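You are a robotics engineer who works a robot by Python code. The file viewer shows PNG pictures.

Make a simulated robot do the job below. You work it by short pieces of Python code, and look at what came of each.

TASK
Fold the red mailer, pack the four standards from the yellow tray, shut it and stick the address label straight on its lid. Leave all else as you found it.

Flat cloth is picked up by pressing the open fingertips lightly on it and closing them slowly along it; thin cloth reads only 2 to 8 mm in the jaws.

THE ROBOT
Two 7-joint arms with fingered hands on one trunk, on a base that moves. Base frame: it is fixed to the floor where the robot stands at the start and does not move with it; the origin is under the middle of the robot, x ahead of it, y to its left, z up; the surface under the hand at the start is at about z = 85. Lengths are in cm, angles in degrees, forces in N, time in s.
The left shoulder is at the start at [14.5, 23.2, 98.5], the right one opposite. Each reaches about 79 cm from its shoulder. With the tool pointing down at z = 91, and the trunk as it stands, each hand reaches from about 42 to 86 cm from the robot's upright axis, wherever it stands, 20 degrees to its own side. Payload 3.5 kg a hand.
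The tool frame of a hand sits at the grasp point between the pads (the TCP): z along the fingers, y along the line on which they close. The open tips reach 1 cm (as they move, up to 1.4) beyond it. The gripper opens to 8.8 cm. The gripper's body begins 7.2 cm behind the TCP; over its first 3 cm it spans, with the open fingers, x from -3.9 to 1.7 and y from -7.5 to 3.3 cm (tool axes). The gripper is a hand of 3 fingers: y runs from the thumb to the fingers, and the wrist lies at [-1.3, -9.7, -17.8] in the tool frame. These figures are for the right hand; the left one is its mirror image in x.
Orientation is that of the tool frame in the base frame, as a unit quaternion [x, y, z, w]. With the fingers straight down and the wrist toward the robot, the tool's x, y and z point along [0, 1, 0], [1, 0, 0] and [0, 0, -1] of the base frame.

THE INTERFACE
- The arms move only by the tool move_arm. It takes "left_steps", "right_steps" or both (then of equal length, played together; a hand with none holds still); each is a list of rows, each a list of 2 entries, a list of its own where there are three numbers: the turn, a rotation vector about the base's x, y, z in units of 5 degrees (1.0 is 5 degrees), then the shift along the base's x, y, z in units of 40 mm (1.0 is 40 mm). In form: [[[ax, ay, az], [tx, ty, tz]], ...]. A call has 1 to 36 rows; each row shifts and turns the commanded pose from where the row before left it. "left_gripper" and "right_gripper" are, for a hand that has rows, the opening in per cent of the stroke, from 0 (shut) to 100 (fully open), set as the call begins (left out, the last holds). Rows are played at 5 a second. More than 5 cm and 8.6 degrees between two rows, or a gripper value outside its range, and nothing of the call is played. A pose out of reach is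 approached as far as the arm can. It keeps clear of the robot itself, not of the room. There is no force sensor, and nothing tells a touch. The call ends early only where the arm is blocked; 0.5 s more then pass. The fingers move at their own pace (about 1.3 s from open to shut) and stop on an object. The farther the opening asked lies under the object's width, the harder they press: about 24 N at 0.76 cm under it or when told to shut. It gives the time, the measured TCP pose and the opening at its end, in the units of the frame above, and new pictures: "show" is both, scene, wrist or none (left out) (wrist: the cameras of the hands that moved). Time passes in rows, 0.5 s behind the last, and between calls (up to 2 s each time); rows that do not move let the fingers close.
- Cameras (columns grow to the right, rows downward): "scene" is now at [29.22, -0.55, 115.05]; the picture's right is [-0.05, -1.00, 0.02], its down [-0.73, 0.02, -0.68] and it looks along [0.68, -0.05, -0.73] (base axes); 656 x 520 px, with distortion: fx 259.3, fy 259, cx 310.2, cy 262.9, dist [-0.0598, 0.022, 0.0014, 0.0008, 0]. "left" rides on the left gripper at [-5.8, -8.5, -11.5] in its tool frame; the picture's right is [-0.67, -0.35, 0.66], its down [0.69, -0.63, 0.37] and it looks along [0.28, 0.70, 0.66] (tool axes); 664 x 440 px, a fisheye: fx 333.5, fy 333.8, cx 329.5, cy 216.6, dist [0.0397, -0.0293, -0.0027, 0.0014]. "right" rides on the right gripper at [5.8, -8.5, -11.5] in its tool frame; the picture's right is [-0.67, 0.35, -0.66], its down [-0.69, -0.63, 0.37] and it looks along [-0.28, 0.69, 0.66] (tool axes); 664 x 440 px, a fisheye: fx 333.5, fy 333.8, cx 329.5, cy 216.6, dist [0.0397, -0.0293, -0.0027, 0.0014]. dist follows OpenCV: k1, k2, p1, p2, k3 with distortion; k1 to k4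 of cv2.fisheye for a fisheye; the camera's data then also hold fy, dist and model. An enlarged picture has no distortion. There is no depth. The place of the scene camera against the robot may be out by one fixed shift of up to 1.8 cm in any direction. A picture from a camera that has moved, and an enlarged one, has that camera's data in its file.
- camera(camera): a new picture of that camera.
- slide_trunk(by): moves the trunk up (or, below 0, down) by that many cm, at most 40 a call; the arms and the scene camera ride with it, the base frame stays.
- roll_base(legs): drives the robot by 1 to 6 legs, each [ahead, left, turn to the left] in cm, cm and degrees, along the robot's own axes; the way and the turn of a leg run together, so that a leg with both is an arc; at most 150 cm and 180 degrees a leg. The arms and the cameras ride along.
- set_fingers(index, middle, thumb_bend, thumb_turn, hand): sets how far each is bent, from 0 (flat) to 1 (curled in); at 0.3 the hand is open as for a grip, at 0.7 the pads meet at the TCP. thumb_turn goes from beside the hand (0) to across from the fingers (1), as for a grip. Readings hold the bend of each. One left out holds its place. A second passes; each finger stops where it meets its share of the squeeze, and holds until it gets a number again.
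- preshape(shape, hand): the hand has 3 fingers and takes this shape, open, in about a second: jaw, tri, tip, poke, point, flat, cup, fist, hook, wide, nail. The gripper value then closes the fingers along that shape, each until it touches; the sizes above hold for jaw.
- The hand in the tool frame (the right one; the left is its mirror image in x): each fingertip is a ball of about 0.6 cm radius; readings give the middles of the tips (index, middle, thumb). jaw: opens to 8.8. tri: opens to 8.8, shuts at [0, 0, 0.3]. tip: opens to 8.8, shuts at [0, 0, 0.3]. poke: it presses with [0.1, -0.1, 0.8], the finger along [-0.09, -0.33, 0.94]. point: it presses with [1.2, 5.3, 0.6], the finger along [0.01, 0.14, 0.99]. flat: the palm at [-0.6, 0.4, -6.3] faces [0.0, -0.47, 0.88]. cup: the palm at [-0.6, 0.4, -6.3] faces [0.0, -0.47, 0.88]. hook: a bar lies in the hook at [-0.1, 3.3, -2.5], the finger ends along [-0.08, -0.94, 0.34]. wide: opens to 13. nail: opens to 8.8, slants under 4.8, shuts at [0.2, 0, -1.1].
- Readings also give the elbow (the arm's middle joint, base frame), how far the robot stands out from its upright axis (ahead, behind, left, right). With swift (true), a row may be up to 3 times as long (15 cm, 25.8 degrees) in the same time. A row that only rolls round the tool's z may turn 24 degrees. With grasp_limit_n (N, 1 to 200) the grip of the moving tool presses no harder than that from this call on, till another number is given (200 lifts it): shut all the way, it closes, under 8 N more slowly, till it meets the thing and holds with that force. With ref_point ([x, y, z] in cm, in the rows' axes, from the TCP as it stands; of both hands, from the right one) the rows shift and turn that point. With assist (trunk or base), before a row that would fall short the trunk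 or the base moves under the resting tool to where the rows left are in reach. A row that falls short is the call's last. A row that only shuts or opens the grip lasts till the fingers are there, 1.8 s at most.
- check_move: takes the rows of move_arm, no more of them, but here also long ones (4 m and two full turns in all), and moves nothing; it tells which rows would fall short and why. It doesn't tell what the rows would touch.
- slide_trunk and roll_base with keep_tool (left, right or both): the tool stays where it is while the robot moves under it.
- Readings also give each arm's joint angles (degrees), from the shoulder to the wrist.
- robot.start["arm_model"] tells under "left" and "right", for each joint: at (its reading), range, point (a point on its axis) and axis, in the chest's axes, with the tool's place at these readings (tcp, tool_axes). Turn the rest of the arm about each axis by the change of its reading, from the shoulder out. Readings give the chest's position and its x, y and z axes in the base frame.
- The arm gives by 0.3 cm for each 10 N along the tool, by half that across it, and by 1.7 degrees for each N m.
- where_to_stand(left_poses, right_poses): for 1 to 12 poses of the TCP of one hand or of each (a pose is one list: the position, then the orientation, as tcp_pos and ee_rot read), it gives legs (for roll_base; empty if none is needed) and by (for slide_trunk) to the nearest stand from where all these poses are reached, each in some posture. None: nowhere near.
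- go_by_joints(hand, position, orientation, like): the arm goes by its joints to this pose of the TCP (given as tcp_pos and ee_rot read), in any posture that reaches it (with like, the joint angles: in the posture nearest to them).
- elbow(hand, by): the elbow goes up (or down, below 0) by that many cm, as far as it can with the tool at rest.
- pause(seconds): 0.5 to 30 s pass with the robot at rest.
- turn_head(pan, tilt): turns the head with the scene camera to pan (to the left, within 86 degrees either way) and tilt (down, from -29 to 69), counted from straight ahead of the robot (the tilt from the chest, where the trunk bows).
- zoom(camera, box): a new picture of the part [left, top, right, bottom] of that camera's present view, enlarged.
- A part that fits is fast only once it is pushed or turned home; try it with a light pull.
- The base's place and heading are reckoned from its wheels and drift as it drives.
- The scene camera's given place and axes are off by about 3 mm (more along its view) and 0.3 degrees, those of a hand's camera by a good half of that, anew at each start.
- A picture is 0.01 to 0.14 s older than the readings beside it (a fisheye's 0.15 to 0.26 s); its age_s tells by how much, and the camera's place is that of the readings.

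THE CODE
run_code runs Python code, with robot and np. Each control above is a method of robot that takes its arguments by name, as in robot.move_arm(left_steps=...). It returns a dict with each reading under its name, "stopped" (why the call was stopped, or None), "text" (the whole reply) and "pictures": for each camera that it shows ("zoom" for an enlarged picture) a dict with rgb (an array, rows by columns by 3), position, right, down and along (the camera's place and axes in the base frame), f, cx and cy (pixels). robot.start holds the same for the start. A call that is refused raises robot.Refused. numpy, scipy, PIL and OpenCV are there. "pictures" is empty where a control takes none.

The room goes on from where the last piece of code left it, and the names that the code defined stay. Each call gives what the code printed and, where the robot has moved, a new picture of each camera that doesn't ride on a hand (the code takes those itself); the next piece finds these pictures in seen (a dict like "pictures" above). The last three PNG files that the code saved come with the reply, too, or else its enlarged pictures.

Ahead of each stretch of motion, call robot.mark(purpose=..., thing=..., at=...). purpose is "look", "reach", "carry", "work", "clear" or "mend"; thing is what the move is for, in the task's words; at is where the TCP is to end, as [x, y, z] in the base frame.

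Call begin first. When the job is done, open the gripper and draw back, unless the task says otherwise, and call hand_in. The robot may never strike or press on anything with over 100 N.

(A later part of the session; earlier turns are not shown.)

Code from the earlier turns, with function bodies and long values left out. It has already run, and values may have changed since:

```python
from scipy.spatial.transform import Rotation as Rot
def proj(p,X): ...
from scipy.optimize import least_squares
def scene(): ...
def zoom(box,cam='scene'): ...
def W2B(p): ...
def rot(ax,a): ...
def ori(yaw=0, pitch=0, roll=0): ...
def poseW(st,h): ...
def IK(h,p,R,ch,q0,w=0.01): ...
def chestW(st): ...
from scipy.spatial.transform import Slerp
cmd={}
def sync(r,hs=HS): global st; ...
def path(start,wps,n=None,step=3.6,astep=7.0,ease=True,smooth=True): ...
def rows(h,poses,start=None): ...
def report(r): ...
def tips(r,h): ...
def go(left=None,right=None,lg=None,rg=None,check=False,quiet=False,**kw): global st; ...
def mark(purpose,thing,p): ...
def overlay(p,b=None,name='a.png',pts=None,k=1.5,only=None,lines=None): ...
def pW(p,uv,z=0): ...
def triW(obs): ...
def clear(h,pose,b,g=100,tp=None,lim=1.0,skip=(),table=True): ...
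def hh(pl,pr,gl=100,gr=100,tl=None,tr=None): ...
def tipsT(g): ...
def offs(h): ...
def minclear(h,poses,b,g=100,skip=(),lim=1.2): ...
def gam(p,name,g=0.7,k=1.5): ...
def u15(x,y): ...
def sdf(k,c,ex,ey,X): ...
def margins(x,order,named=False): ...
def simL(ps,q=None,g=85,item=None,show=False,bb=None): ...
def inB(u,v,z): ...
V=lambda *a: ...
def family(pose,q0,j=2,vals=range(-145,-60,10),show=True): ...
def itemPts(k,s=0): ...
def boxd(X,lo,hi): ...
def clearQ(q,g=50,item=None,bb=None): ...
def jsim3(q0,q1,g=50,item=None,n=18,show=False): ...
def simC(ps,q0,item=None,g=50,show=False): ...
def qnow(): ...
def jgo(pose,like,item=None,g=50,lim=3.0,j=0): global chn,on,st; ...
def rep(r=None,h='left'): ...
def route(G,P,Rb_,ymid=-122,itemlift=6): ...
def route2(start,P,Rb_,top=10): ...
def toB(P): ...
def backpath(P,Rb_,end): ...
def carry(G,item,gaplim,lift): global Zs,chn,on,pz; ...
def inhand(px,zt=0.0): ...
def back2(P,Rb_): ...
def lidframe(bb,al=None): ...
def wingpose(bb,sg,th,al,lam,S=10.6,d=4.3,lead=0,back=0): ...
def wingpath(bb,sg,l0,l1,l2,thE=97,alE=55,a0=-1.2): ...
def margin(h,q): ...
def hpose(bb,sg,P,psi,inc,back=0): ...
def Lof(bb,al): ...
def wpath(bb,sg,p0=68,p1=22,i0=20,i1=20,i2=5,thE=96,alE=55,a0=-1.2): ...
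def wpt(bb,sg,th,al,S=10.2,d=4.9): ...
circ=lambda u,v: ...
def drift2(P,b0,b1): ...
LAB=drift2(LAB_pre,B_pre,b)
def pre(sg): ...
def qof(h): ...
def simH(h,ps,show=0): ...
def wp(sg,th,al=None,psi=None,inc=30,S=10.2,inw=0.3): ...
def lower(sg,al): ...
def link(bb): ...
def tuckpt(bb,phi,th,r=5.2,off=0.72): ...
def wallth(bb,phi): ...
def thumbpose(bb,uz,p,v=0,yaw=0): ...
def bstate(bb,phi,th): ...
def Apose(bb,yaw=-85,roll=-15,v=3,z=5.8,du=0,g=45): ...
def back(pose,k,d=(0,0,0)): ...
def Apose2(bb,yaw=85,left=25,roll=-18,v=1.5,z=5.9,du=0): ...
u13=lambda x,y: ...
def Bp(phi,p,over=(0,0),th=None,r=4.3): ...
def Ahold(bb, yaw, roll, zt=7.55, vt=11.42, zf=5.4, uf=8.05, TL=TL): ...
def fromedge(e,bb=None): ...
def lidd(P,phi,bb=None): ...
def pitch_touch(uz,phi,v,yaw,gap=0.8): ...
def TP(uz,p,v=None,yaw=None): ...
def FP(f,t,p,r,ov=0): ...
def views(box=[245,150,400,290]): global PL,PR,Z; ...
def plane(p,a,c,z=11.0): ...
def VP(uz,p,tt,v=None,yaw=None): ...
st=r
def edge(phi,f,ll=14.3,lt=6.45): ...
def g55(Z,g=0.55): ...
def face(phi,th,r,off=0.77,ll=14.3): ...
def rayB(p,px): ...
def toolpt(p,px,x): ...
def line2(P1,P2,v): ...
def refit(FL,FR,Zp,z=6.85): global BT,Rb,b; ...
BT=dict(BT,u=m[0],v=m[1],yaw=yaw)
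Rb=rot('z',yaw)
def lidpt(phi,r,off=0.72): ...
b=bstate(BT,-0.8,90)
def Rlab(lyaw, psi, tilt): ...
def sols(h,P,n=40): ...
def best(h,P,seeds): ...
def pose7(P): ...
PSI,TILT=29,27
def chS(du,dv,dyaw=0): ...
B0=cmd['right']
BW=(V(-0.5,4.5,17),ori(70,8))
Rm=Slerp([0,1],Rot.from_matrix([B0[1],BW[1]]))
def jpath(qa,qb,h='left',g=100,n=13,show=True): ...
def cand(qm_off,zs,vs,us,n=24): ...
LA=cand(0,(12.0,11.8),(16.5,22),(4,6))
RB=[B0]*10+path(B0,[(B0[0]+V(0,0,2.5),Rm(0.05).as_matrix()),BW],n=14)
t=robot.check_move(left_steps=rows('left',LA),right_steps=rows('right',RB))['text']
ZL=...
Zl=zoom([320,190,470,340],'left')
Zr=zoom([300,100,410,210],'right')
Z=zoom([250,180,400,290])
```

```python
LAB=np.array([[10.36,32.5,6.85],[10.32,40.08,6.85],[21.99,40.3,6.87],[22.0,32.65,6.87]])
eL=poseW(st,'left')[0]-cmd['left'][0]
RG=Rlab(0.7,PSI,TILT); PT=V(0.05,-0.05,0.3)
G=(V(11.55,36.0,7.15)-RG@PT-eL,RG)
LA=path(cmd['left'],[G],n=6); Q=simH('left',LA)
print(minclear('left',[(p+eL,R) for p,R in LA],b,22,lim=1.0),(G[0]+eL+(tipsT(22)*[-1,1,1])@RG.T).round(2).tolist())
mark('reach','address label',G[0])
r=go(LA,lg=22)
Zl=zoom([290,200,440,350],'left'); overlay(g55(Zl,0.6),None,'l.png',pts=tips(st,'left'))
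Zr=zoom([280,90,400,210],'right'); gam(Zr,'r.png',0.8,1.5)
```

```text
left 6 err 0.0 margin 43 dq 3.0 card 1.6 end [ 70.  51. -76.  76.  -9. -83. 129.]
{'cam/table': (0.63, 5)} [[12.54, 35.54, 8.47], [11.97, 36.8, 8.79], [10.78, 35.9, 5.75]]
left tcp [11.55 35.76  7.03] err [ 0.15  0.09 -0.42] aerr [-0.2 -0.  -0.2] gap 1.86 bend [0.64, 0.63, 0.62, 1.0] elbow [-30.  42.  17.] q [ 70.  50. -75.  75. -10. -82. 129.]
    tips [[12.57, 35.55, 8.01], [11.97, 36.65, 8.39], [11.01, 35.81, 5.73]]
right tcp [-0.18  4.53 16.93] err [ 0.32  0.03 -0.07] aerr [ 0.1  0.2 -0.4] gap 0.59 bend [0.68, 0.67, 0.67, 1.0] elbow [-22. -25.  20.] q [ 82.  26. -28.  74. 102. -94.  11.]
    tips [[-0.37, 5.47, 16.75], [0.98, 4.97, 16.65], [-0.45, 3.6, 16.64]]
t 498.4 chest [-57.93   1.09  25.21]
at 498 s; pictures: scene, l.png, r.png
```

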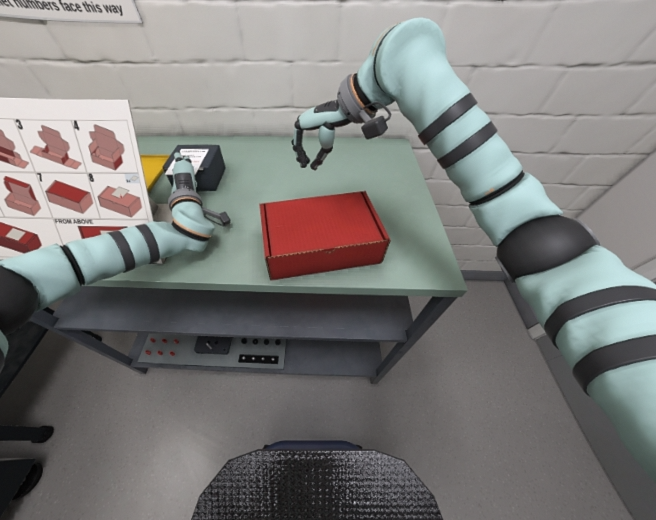

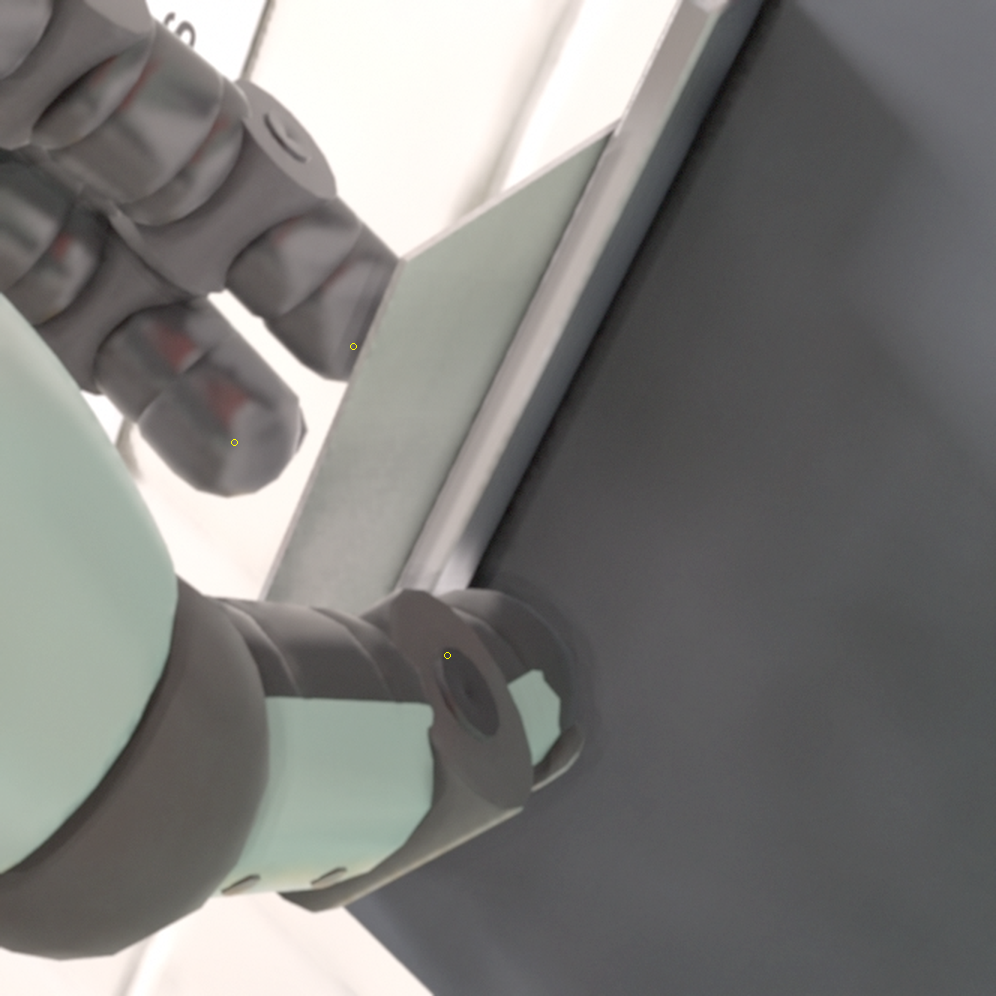

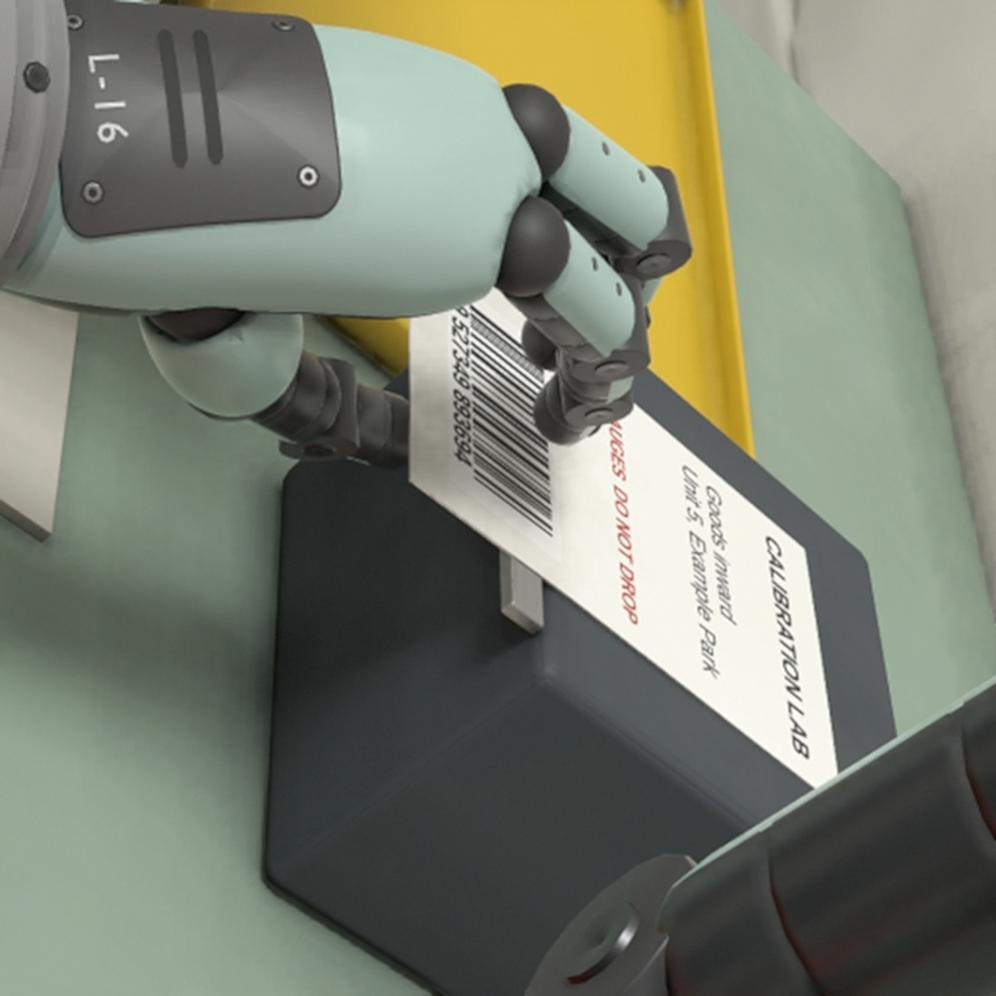

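```python
G2=(cmd['left'][0]+V(-0.15,0,0.3),RG)
mark('reach','address label',G2[0])
r=go([G2]*7,lg=0,grasp_limit_n=14)
print(r['left_fingertips'])
Zl=zoom([290,200,440,350],'left'); overlay(g55(Zl,0.6),None,'l.png',pts=tips(st,'left'))
Zr=zoom([280,90,400,210],'right'); gam(Zr,'r.png',0.8,1.5)
```

```text
left tcp [11.36 35.94  7.6 ] err [ 0.12  0.28 -0.15] aerr [-0.2 -0.2  0.1] gap 0.01 bend [0.7, 0.72, 0.71, 1.0] elbow [-30.  42.  17.] q [ 70.  51. -75.  76. -10. -83. 128.]
    tips [[12.15, 35.21, 7.52], [11.19, 36.78, 7.88], [11.35, 35.86, 7.0]]
right tcp [-0.2   4.6  16.92] err [ 0.3   0.1  -0.08] aerr [ 0.1  0.2 -0.4] gap 0.59 bend [0.68, 0.67, 0.67, 1.0] elbow [-22. -25.  20.] q [ 82.  26. -28.  73. 102. -94.  11.]
    tips [[-0.4, 5.54, 16.74], [0.95, 5.04, 16.64], [-0.48, 3.66, 16.63]]
t 500.1 chest [-58.11   1.06  25.22]
[[-1.0, 0.28, 0.28], [0.87, 0.18, 0.17], [-0.19, -0.54, 0.19]]
at 500 s; pictures: scene, l.png, r.png
```

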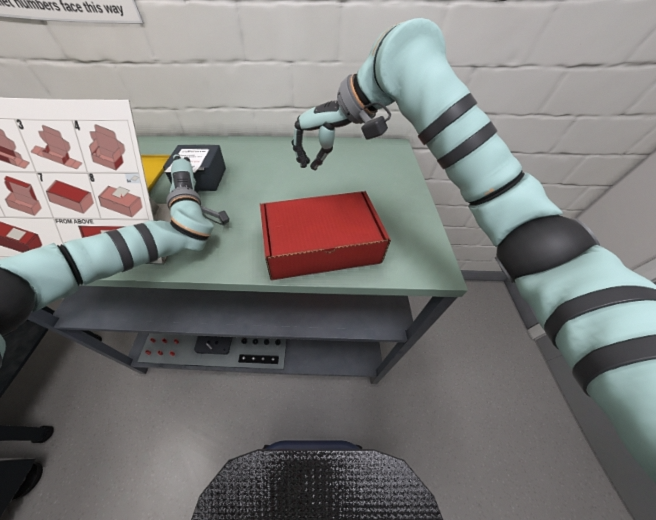

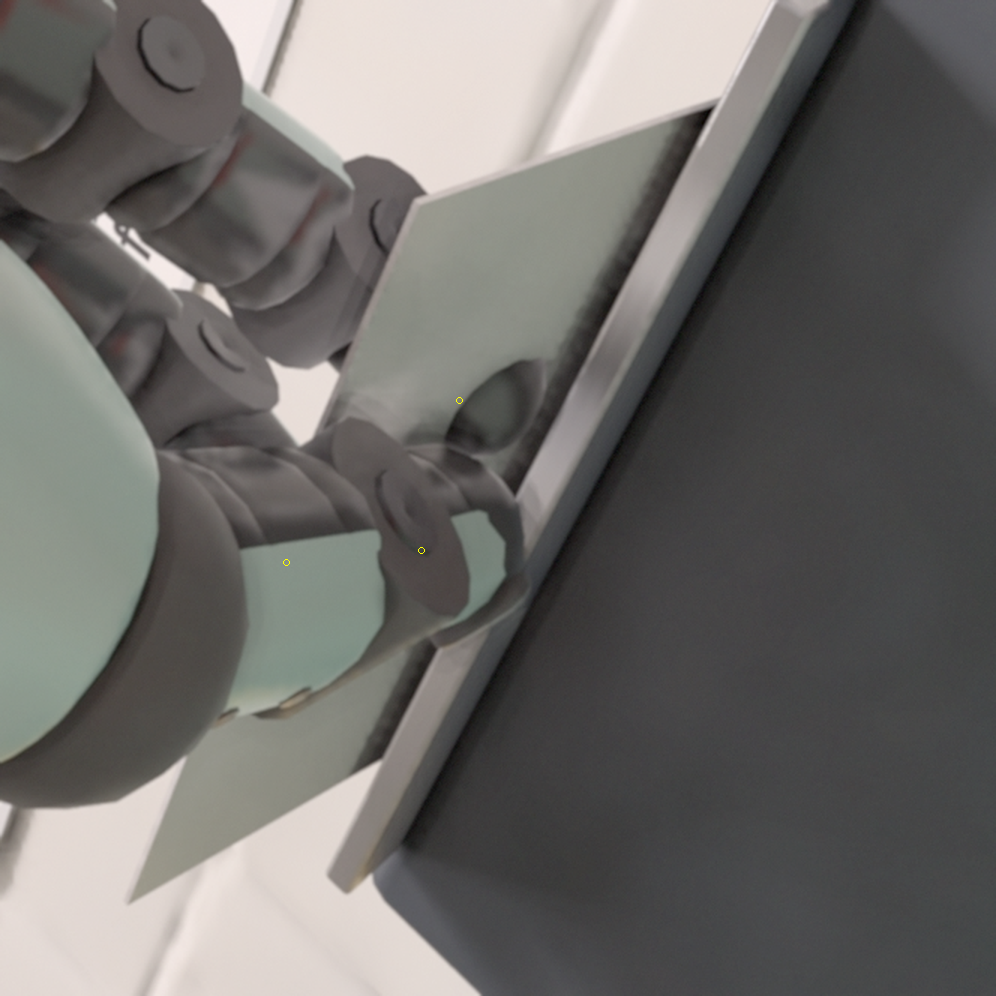

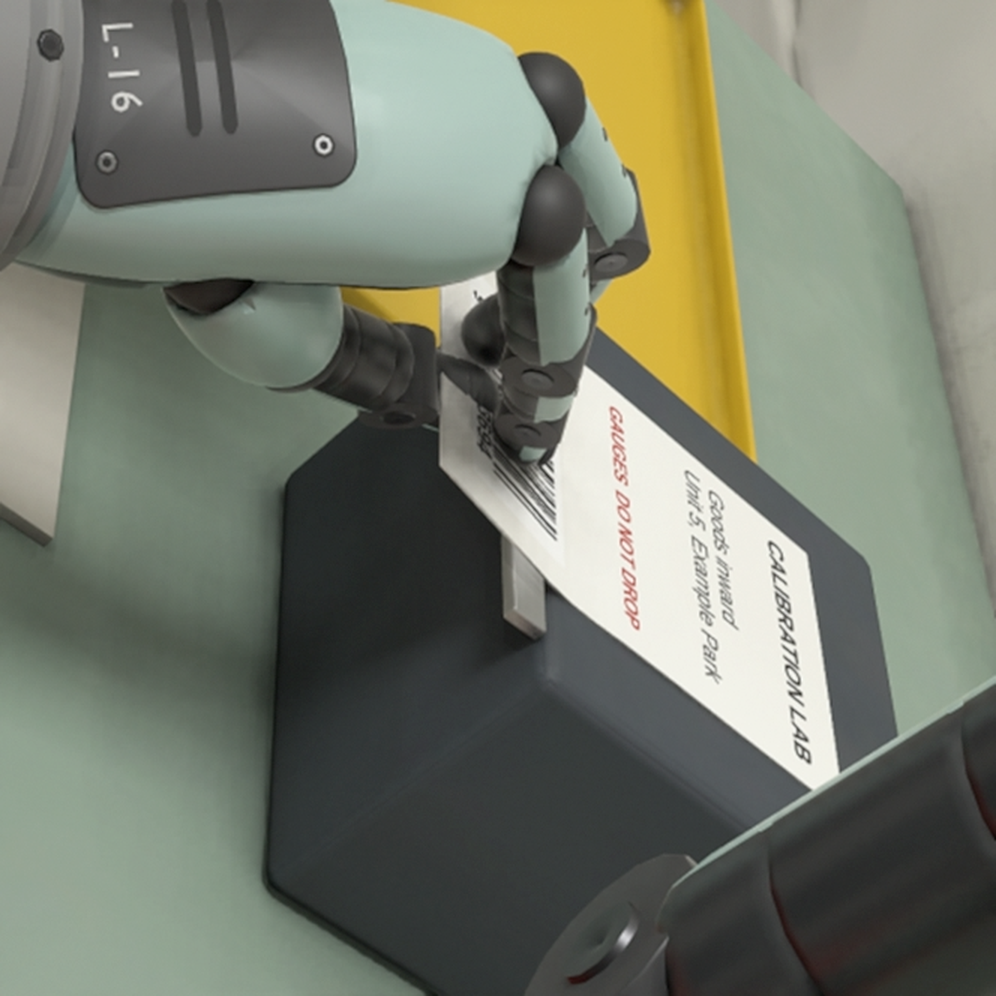

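```python
p0=cmd['left'][0]
W=[(p0+V(1.1,0,3.1),RG),(p0+V(2.2,0,6.3),RG),(p0+V(2.0,-0.4,8.6),RG),(p0+V(1.5,-1.8,10.8),RG)]
LA=path(cmd['left'],W,n=11); simH('left',LA)
mark('carry','address label',LA[-1][0])
r=go(LA,grasp_limit_n=10)
print(r['left_fingertips'])
PL=robot.camera(camera='left')['pictures']['left']; overlay(g55(PL,0.7),None,'l.png',pts=tips(st,'left'))
Zr=zoom([290,50,440,200],'right'); gam(Zr,'r.png',0.8,1.5)
ZL=zoom([130,90,250,200]); gam(ZL,'z.png',0.9,1.5)
```

```text
left 11 err 0.0 margin 45 dq 2.0 card 1.0 end [ 80.  55. -72.  83.   1. -81. 115.]
left tcp [12.96 34.04 18.31] err [ 0.21  0.18 -0.24] aerr [-0.2  0.1 -0.2] gap 0.01 bend [0.7, 0.71, 0.69, 1.0] elbow [-29.  43.  22.] q [ 79.  55. -72.  82.   0. -81. 116.]
    tips [[13.54, 33.67, 18.39], [13.0, 34.99, 18.74], [12.95, 34.01, 17.73]]
right tcp [-0.18  4.53 16.93] err [ 0.32  0.03 -0.07] aerr [ 0.1  0.3 -0.4] gap 0.59 bend [0.68, 0.67, 0.67, 1.0] elbow [-22. -25.  20.] q [ 82.  26. -28.  73. 101. -94.  11.]
    tips [[-0.37, 5.47, 16.75], [0.98, 4.97, 16.65], [-0.45, 3.6, 16.64]]
t 502.7 chest [-58.     0.89  25.24]
[[-0.56, 0.33, 0.24], [0.9, 0.41, 0.33], [-0.15, -0.52, 0.22]]
at 503 s; pictures: scene, l.png, r.png, z.png
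```

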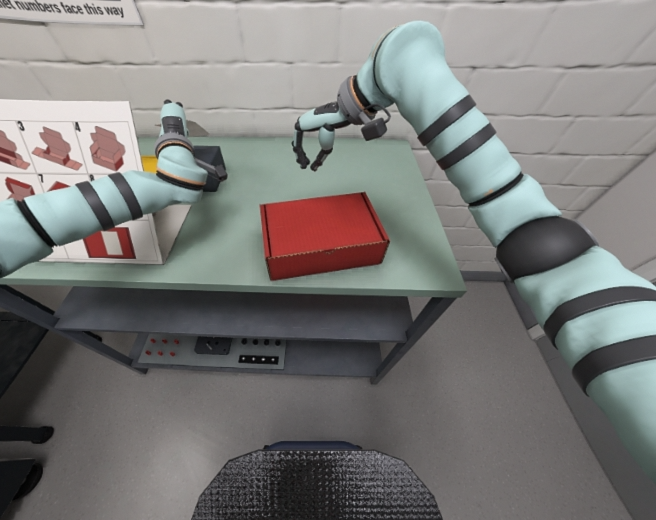

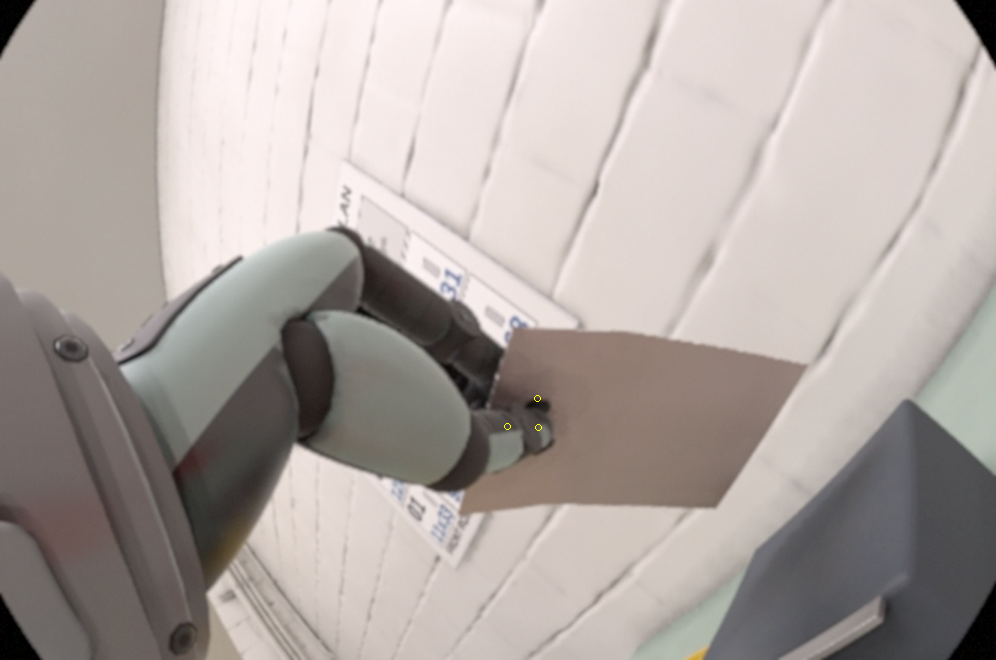

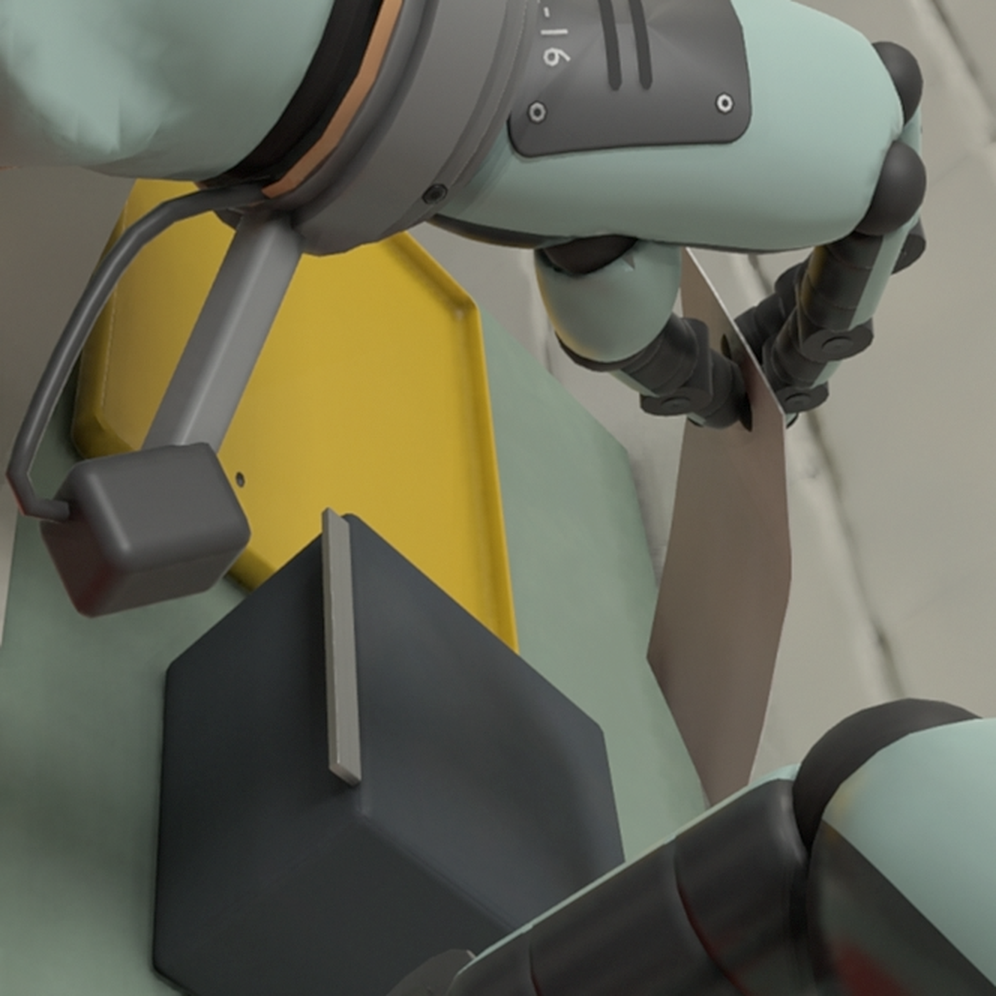

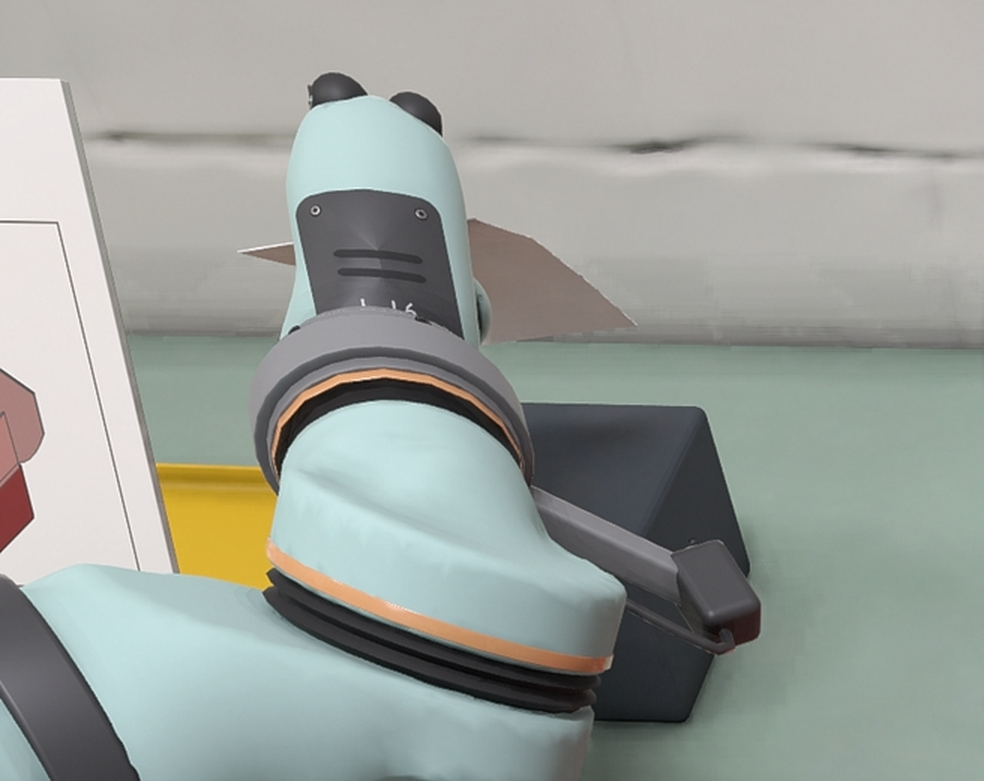

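```python
Zl=zoom([290,160,560,400],'left'); gam(Zl,'l.png',0.7,1.5)
```

```text
at 503 s; pictures: l.png
```

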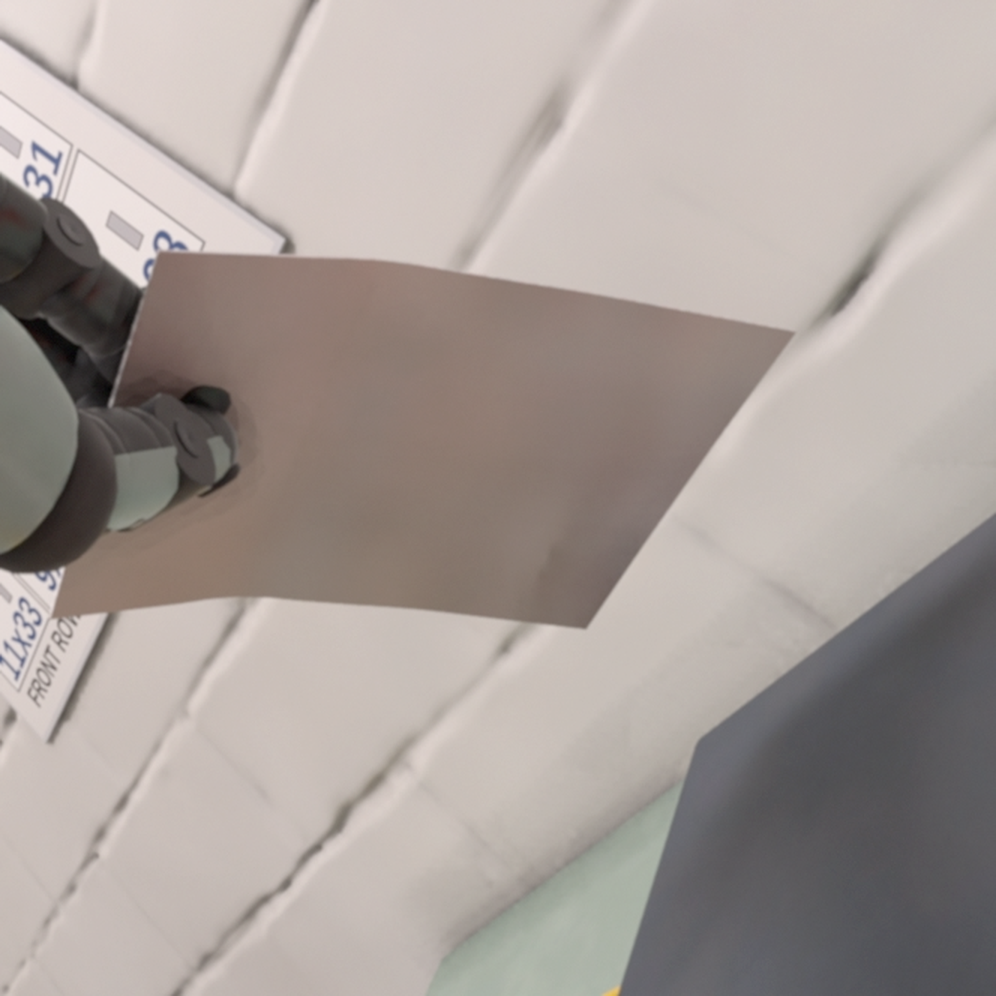

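```python
LW,LL=7.6,11.65
def labpts(x):
    # origin: middle of the near edge; returns right and left points at 0, 1/3, 2/3, 1
    R=rot('z',x[3])@rot('u',x[4]); p=V(*x[:3]); out=[]; a=x[5]
    for k in range(4):
        out+=[p-R[:,1]*LW/2,p+R[:,1]*LW/2]
        if k<3: p=p+R@rot('v',a)@V(LL/3,0,0); a+=x[6+k] if k<2 else 0
    return np.array(out)
def fitlab(obs,x0):
    def f(x):
        P=labpts(x); return np.concatenate([(proj(p,W2B(P[i]))[0]-u15(*px))/p['f']*np.linalg.norm(W2B(P[i])-p['position'])*w for p,i,px,w in obs]+[0.002*(x[6:]-x0[6:])])
    s=least_squares(f,x0); print('res',np.abs(s.fun).max().round(2),'x',s.x.round(2)); return s.x
obs=[(Zl,0,(160,252),1),(Zl,2,(397,262),.5),(Zl,6,(795,333),1),(Zl,7,(585,628),1),(Zl,3,(237,597),.5),(Zl,1,(53,615),1),(Zr,0,(783,418),1),(Zr,2,(791,573),.5),(Zr,7,(648,658),1),(ZL,1,(237,252),1),(ZL,0,(476,219),1),(ZL,2,(535,239),.5),(ZL,6,(637,325),1)]
xl=fitlab(obs,np.array([12,34.3,19,0,0,30,10,3.]))
PLb=labpts(xl); print(PLb.round(2))
pL,RL=poseW(st,'left'); LT=(PLb-pL)@RL; print(LT.round(2))
```

```text
res 0.16 x [11.74 34.38 18.79  5.72 -6.32 32.64 11.73  0.32]
[[12.11 30.62 19.2 ]
 [11.36 38.14 18.37]
 [15.39 30.72 17.12]
 [14.64 38.23 16.29]
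 [18.18 30.7  14.42]
 [17.43 38.21 13.59]
 [20.96 30.67 11.71]
 [20.21 38.19 10.87]]
[[-2.41  0.39 -2.69]
 [ 4.28 -0.65  0.75]
 [-4.22  0.03  0.73]
 [ 2.47 -1.    4.17]
 [-6.06 -1.1   3.96]
 [ 0.64 -2.13  7.4 ]
 [-7.89 -2.25  7.19]
 [-1.19 -3.28 10.63]]
at 503 s; pictures: none, as the robot has not moved
```

```python
S=scene(); print(st['stands out'],st['robot x, y, heading'])
for nm,px in [('leg R',(375,382)),('leg L',(143,374)),('wall corner',(508,283)),('wall right',(650,500))]: print(nm,pW(S,px,-85.6).round(0))
def layR(dtilt=0,bb=None):
    bb=bb or BT; Rl=rot('z',xl[3])@rot('u',xl[4]); return rot('z',bb['yaw'])@rot('v',dtilt)@Rl.T@RL
H1=(LT[2]+LT[3])/2; FE=(LT[6]+LT[7])/2
ZL0=6.8
Rlay=layR(); Pend=(inB(-1.92,-2.0,ZL0+0.05)-Rlay@H1,Rlay); Ptouch=(inB(5.85,-2.0,ZL0+0.05)-Rlay@FE,Rlay)
print(toB(Pend[0]).round(2),toB(Ptouch[0]).round(2),toB(Pend[0]+LT@Rlay.T).round(2).tolist())
print(clear('left',Pend,b,0,tp=st['left_fingertips'],lim=1.5))
for du,dv,dy in ((5,-20,5),(4,-18,3),(3,-16,0),(3,-20,0)):
    c2=chS(du,dv,dy); o=[]
    for P in (Pend,Ptouch):
        q,e=IK('left',P[0]-offs('left'),P[1],c2,[50,25,-70,110,-10,-125,115],w=0.01); o.append((round(e,1),q.round().tolist()))
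    q,e=IK('right',inB(4,-2,7.6)-offs('right'),ori(75,8),c2,qof('right'),w=0.01); print(du,dv,dy,o,round(e,1),q.round())
```

```text
[77.1, 25.9, 47.1, 34.8] [-6.7, 20.06, -20.4]
leg R [-13. -27. -86.]
leg L [-15.  84. -86.]
wall corner [  46. -113.  -86.]
wall right [ -48. -123.  -86.]
[-4.01 -2.4   8.42] [-1.78 -2.4  13.87] [[-5.19, -5.8, 8.94], [-5.19, 1.8, 8.94], [-1.92, -5.8, 6.85], [-1.92, 1.8, 6.85], [0.86, -5.8, 4.13], [0.86, 1.8, 4.13], [3.62, -5.8, 1.4], [3.62, 1.8, 1.4]]
{'th/F': 0.43, 'idx/L': 1.43, 'idxtip/L': 1.0, 'th/L': 0.39, 'thtip/L': 0.38, 'th/T': 0.47, 'cam/table': 1.41}
5 -20 5 [(np.float64(0.0), [49.0, 28.0, -67.0, 117.0, -11.0, -136.0, 107.0]), (np.float64(0.0), [56.0, 29.0, -61.0, 120.0, -5.0, -135.0, 101.0])] 0.0 [ 78.  11. -37.  68.  84. -80.  10.]
4 -18 3 [(np.float64(0.0), [50.0, 25.0, -66.0, 115.0, -11.0, -137.0, 106.0]), (np.float64(0.0), [56.0, 27.0, -61.0, 117.0, -5.0, -136.0, 101.0])] 0.0 [ 79.  11. -36.  66.  86. -80.   6.]
3 -16 0 [(np.float64(0.0), [49.0, 24.0, -64.0, 113.0, -12.0, -139.0, 106.0]), (np.float64(0.0), [55.0, 26.0, -59.0, 116.0, -6.0, -138.0, 101.0])] 0.0 [ 81.   9. -36.  61.  88. -79.   1.]
3 -20 0 [(np.float64(0.0), [47.0, 32.0, -63.0, 118.0, -10.0, -136.0, 107.0]), (np.float64(0.0), [53.0, 33.0, -58.0, 120.0, -4.0, -135.0, 101.0])] 0.0 [ 86.   3. -37.  50.  87. -74.  -3.]
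at 503 s; pictures: none, as the robot has not moved
```

```python
mark('carry','address label',Ptouch[0])
r=robot.roll_base(legs=[[3.5,-19,4]]); print(r['stopped'],r['robot x, y, heading'],r['t']); sync(r); report(r)
S=scene(); pts=np.array([inB(u,v,6.85) for u in (-7.5,7.5) for v in (-11.7,11.7)]); uv=proj(S,W2B(pts)); print(uv.round())
Z=zoom([uv[:,0].min()-25,uv[:,1].min()-25,uv[:,0].max()+25,uv[:,1].max()+40]); overlay(Z,b,'z.png',only=['L','al','ar'])
```

```text
None [-8.88, 1.11, -16.1] 504.9
left tcp [15.31 20.99 18.3 ] err [0. 0. 0.] aerr [0. 0. 0.] gap 0.01 bend [0.71, 0.71, 0.69, 1.0] elbow [-27.  27.  22.] q [ 79.  55. -72.  82.   0. -81. 116.]
    tips [[15.92, 20.66, 18.38], [15.12, 21.82, 18.68], [15.28, 21.0, 17.73]]
right tcp [ 4.43 -9.12 16.84] err [0. 0. 0.] aerr [0. 0. 0.] gap 0.59 bend [0.68, 0.67, 0.67, 1.0] elbow [-15. -40.  20.] q [ 82.  26. -28.  73. 101. -94.  11.]
    tips [[4.17, -8.2, 16.66], [5.55, -8.59, 16.56], [4.23, -10.07, 16.55]]
t 504.9 chest [-53.23 -16.9   25.28]
[[310. 258.]
 [177. 270.]
 [303. 203.]
 [191. 212.]]
at 505 s; pictures: scene, z.png
```

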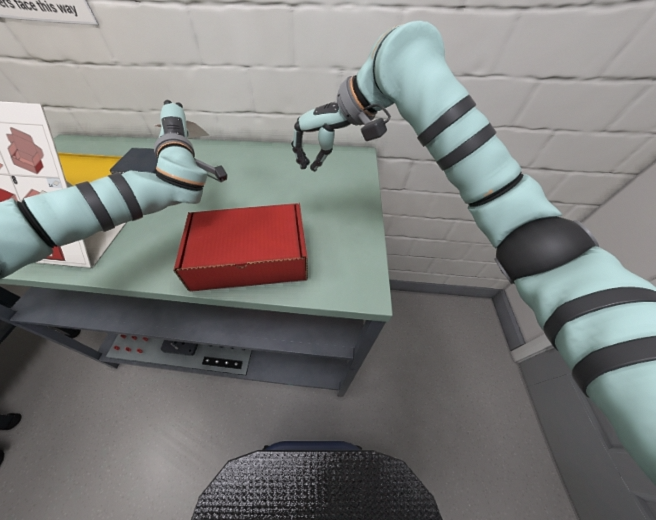

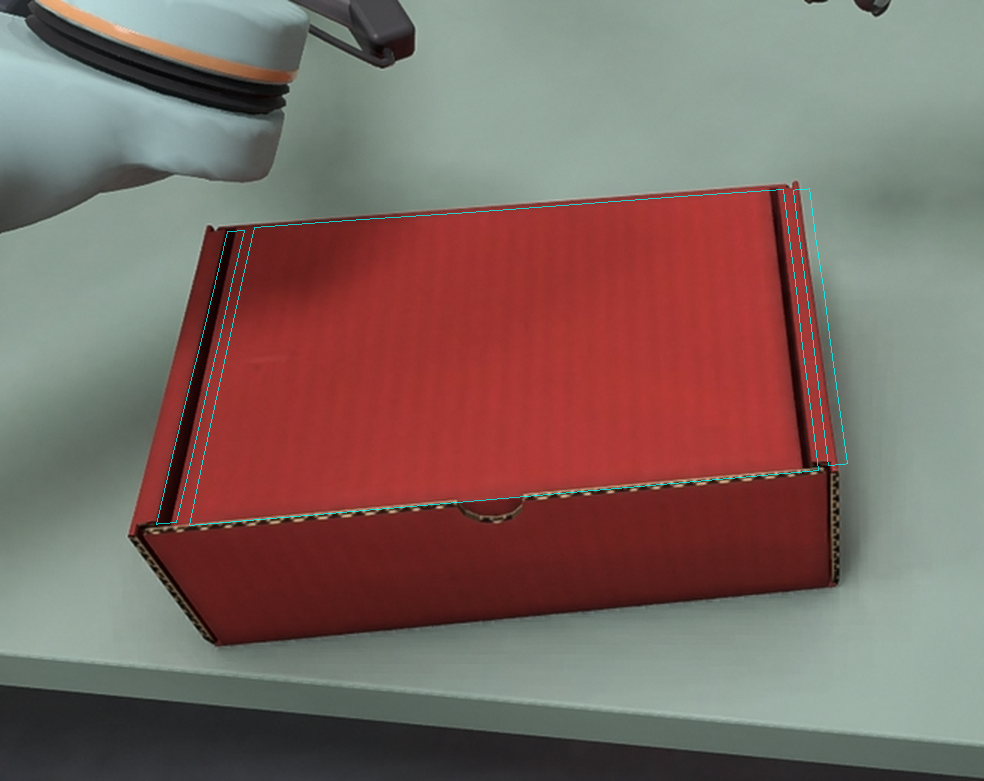

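```python
def refit4(Zp,FL,FR,BL,BR,z=6.85):
    global BT,Rb,b
    P=np.array([pW(Zp,u15(*c),z) for c in (FL,FR,BL,BR)]); m=P.mean(0)
    d=(P[0]-P[1]+P[2]-P[3])/2; e=(P[2]-P[0]+P[3]-P[1])/2
    y1=np.degrees(np.arctan2(-d[0],d[1])); y2=np.degrees(np.arctan2(e[1],e[0])); yaw=0.7*y1+0.3*y2
    print('shift',toB(m).round(2)[:2],'yaw',round(y1,2),round(y2,2),'size',np.linalg.norm(d).round(2),np.linalg.norm(e).round(2))
    BT=dict(BT,u=m[0],v=m[1],yaw=yaw); Rb=rot('z',yaw); b=dict(b,u=m[0],v=m[1],yaw=yaw)
refit4(Z,(129,537),(838,466),(209,227),(796,182))
ch=chestW(st)
Rlay=layR(); Phov=(inB(5.85,-2.0,ZL0+2.2)-Rlay@FE,Rlay)
A0=cmd['left']; mid=((A0[0]+Phov[0])/2+V(0,0,1.2),Slerp([0,1],Rot.from_matrix([A0[1],Rlay]))(0.5).as_matrix())
LA=path(A0,[mid,Phov],n=13)
print(minclear('left',LA,b,0,lim=2.5),[hh(P,cmd['right'],0,6)[0] for P in LA[::3]],min((p+LT@R.T)[:,2].min() for p,R in LA))
Pend=(inB(-1.92,-2.0,ZL0+0.05)-Rlay@H1,Rlay)
simH('left',LA,4); go(LA+path(Phov,[Pend],n=4),check=True)
```

```text
shift [0.09 0.6 ] yaw 13.78 13.47 size 23.32 14.97
{} [np.float64(12.7), np.float64(9.0), np.float64(9.2), np.float64(9.1), np.float64(9.7)] 9.000000000000007
left 13 err 0.0 margin 19 dq 6.0 card 16.6 end [  60.   29.  -63.  121.    5. -145.  106.]
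    0 [14.4 20.1 18.3] [ 79.  55. -71.  85.   2. -84. 115.] [-28.  27.  22.]
    4 [ 7.4 13.  18.4] [  73.   52.  -65.  105.    8. -108.  112.] [-28.  26.  19.]
    8 [ 0.5  6.  17.8] [  66.   42.  -61.  117.   10. -130.  109.] [-27.  23.  14.]
    12 [-5.6 -0.2 16. ] [  60.   29.  -63.  121.    5. -145.  106.] [-28.  17.   8.]
17 rows: every row is in reach
left fingertips at the last pose, as now bent (base frame): [[42.7, -2.5, 94.0], [42.3, -1.3, 94.5], [42.1, -2.0, 93.4]]
at 505 s; pictures: scene
```

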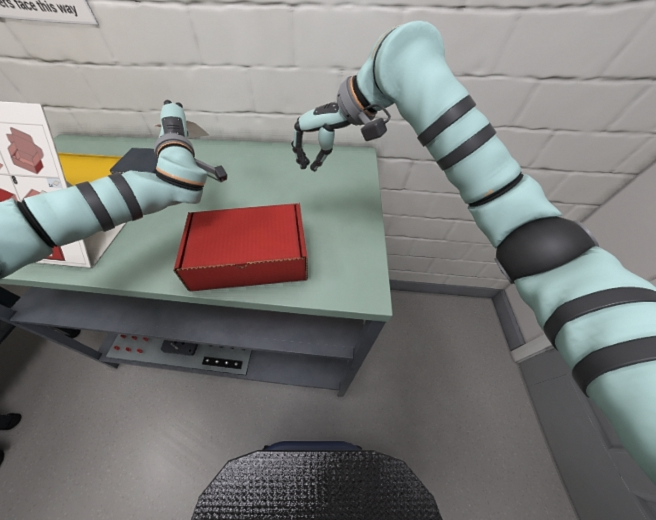

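```python
Zl2=zoom([290,160,560,400],'left')
def mask(Zp):
    a=np.asarray(Zp['rgb']).astype(float); return (a.sum(2)<400)
dif=(mask(Zl2)[150:440,180:560]!=mask(Zl)[150:440,180:560]).mean(); print('diff',dif)
pL,RL2=poseW(st,'left'); overlay(g55(Zl2,0.7),None,'l.png',pts=pL+LT@RL2.T)
```

```text
diff 0.03166969147005445
at 505 s; pictures: l.png
```

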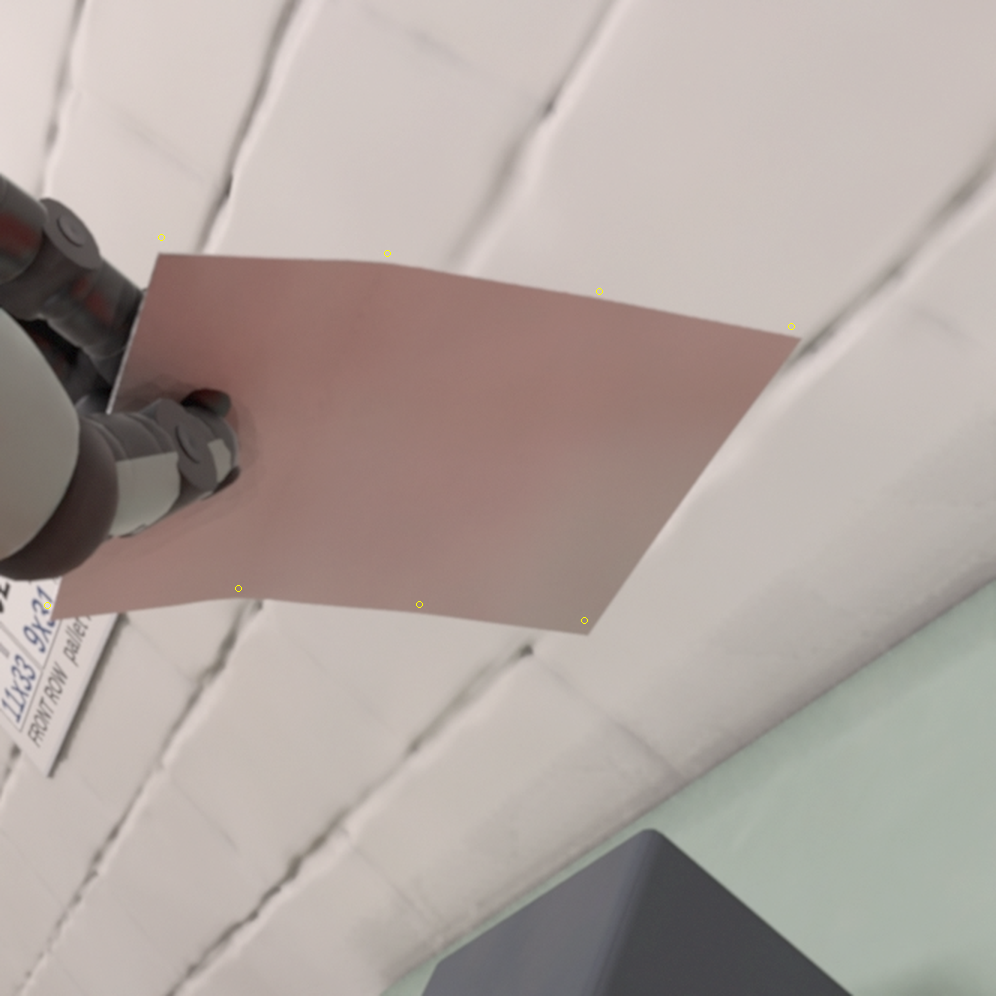

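```python
mark('carry','address label',Phov[0])
r=go(LA); print(r['left_fingertips'])
pL,RL2=poseW(st,'left'); pts=pL+LT@RL2.T; print(toB(pts).round(2).tolist())
Z=zoom([160,170,330,300]); overlay(Z,b,'z.png',only=['L'],pts=pts)
Zl=zoom([290,160,620,440],'left'); overlay(g55(Zl,0.7),b,'l.png',only=['L'],pts=pts)
PR=robot.camera(camera='right')['pictures']['right']; overlay(g55(PR,0.8),b,'r.png',only=['L'],pts=pts)
```

```text
left tcp [-5.54 -0.23 16.03] err [ 0.04 -0.07  0.01] aerr [-0.2  0.1 -0.3] gap 0.01 bend [0.7, 0.71, 0.7, 1.0] elbow [-28.  18.   9.] q [  60.   29.  -63.  121.    5. -145.  106.]
    tips [[-4.91, -0.52, 16.06], [-5.72, 0.52, 16.47], [-5.6, -0.11, 15.47]]
right tcp [ 4.43 -9.16 16.85] err [-0.   -0.04  0.01] aerr [0. 0. 0.] gap 0.59 bend [0.68, 0.67, 0.67, 1.0] elbow [-15. -40.  20.] q [ 82.  26. -28.  73. 101. -94.  11.]
    tips [[4.17, -8.24, 16.67], [5.55, -8.64, 16.57], [4.22, -10.11, 16.56]]
t 507.9 chest [-53.05 -17.09  25.43]
[[-0.56, 0.33, 0.24], [0.82, 0.28, 0.19], [-0.05, -0.52, 0.23]]
[[-2.96, -5.87, 16.56], [-2.92, 1.73, 16.54], [0.31, -5.89, 14.46], [0.35, 1.71, 14.44], [3.08, -5.91, 11.74], [3.12, 1.69, 11.72], [5.84, -5.93, 9.01], [5.88, 1.67, 8.99]]
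at 508 s; pictures: scene, z.png, l.png, r.png
```

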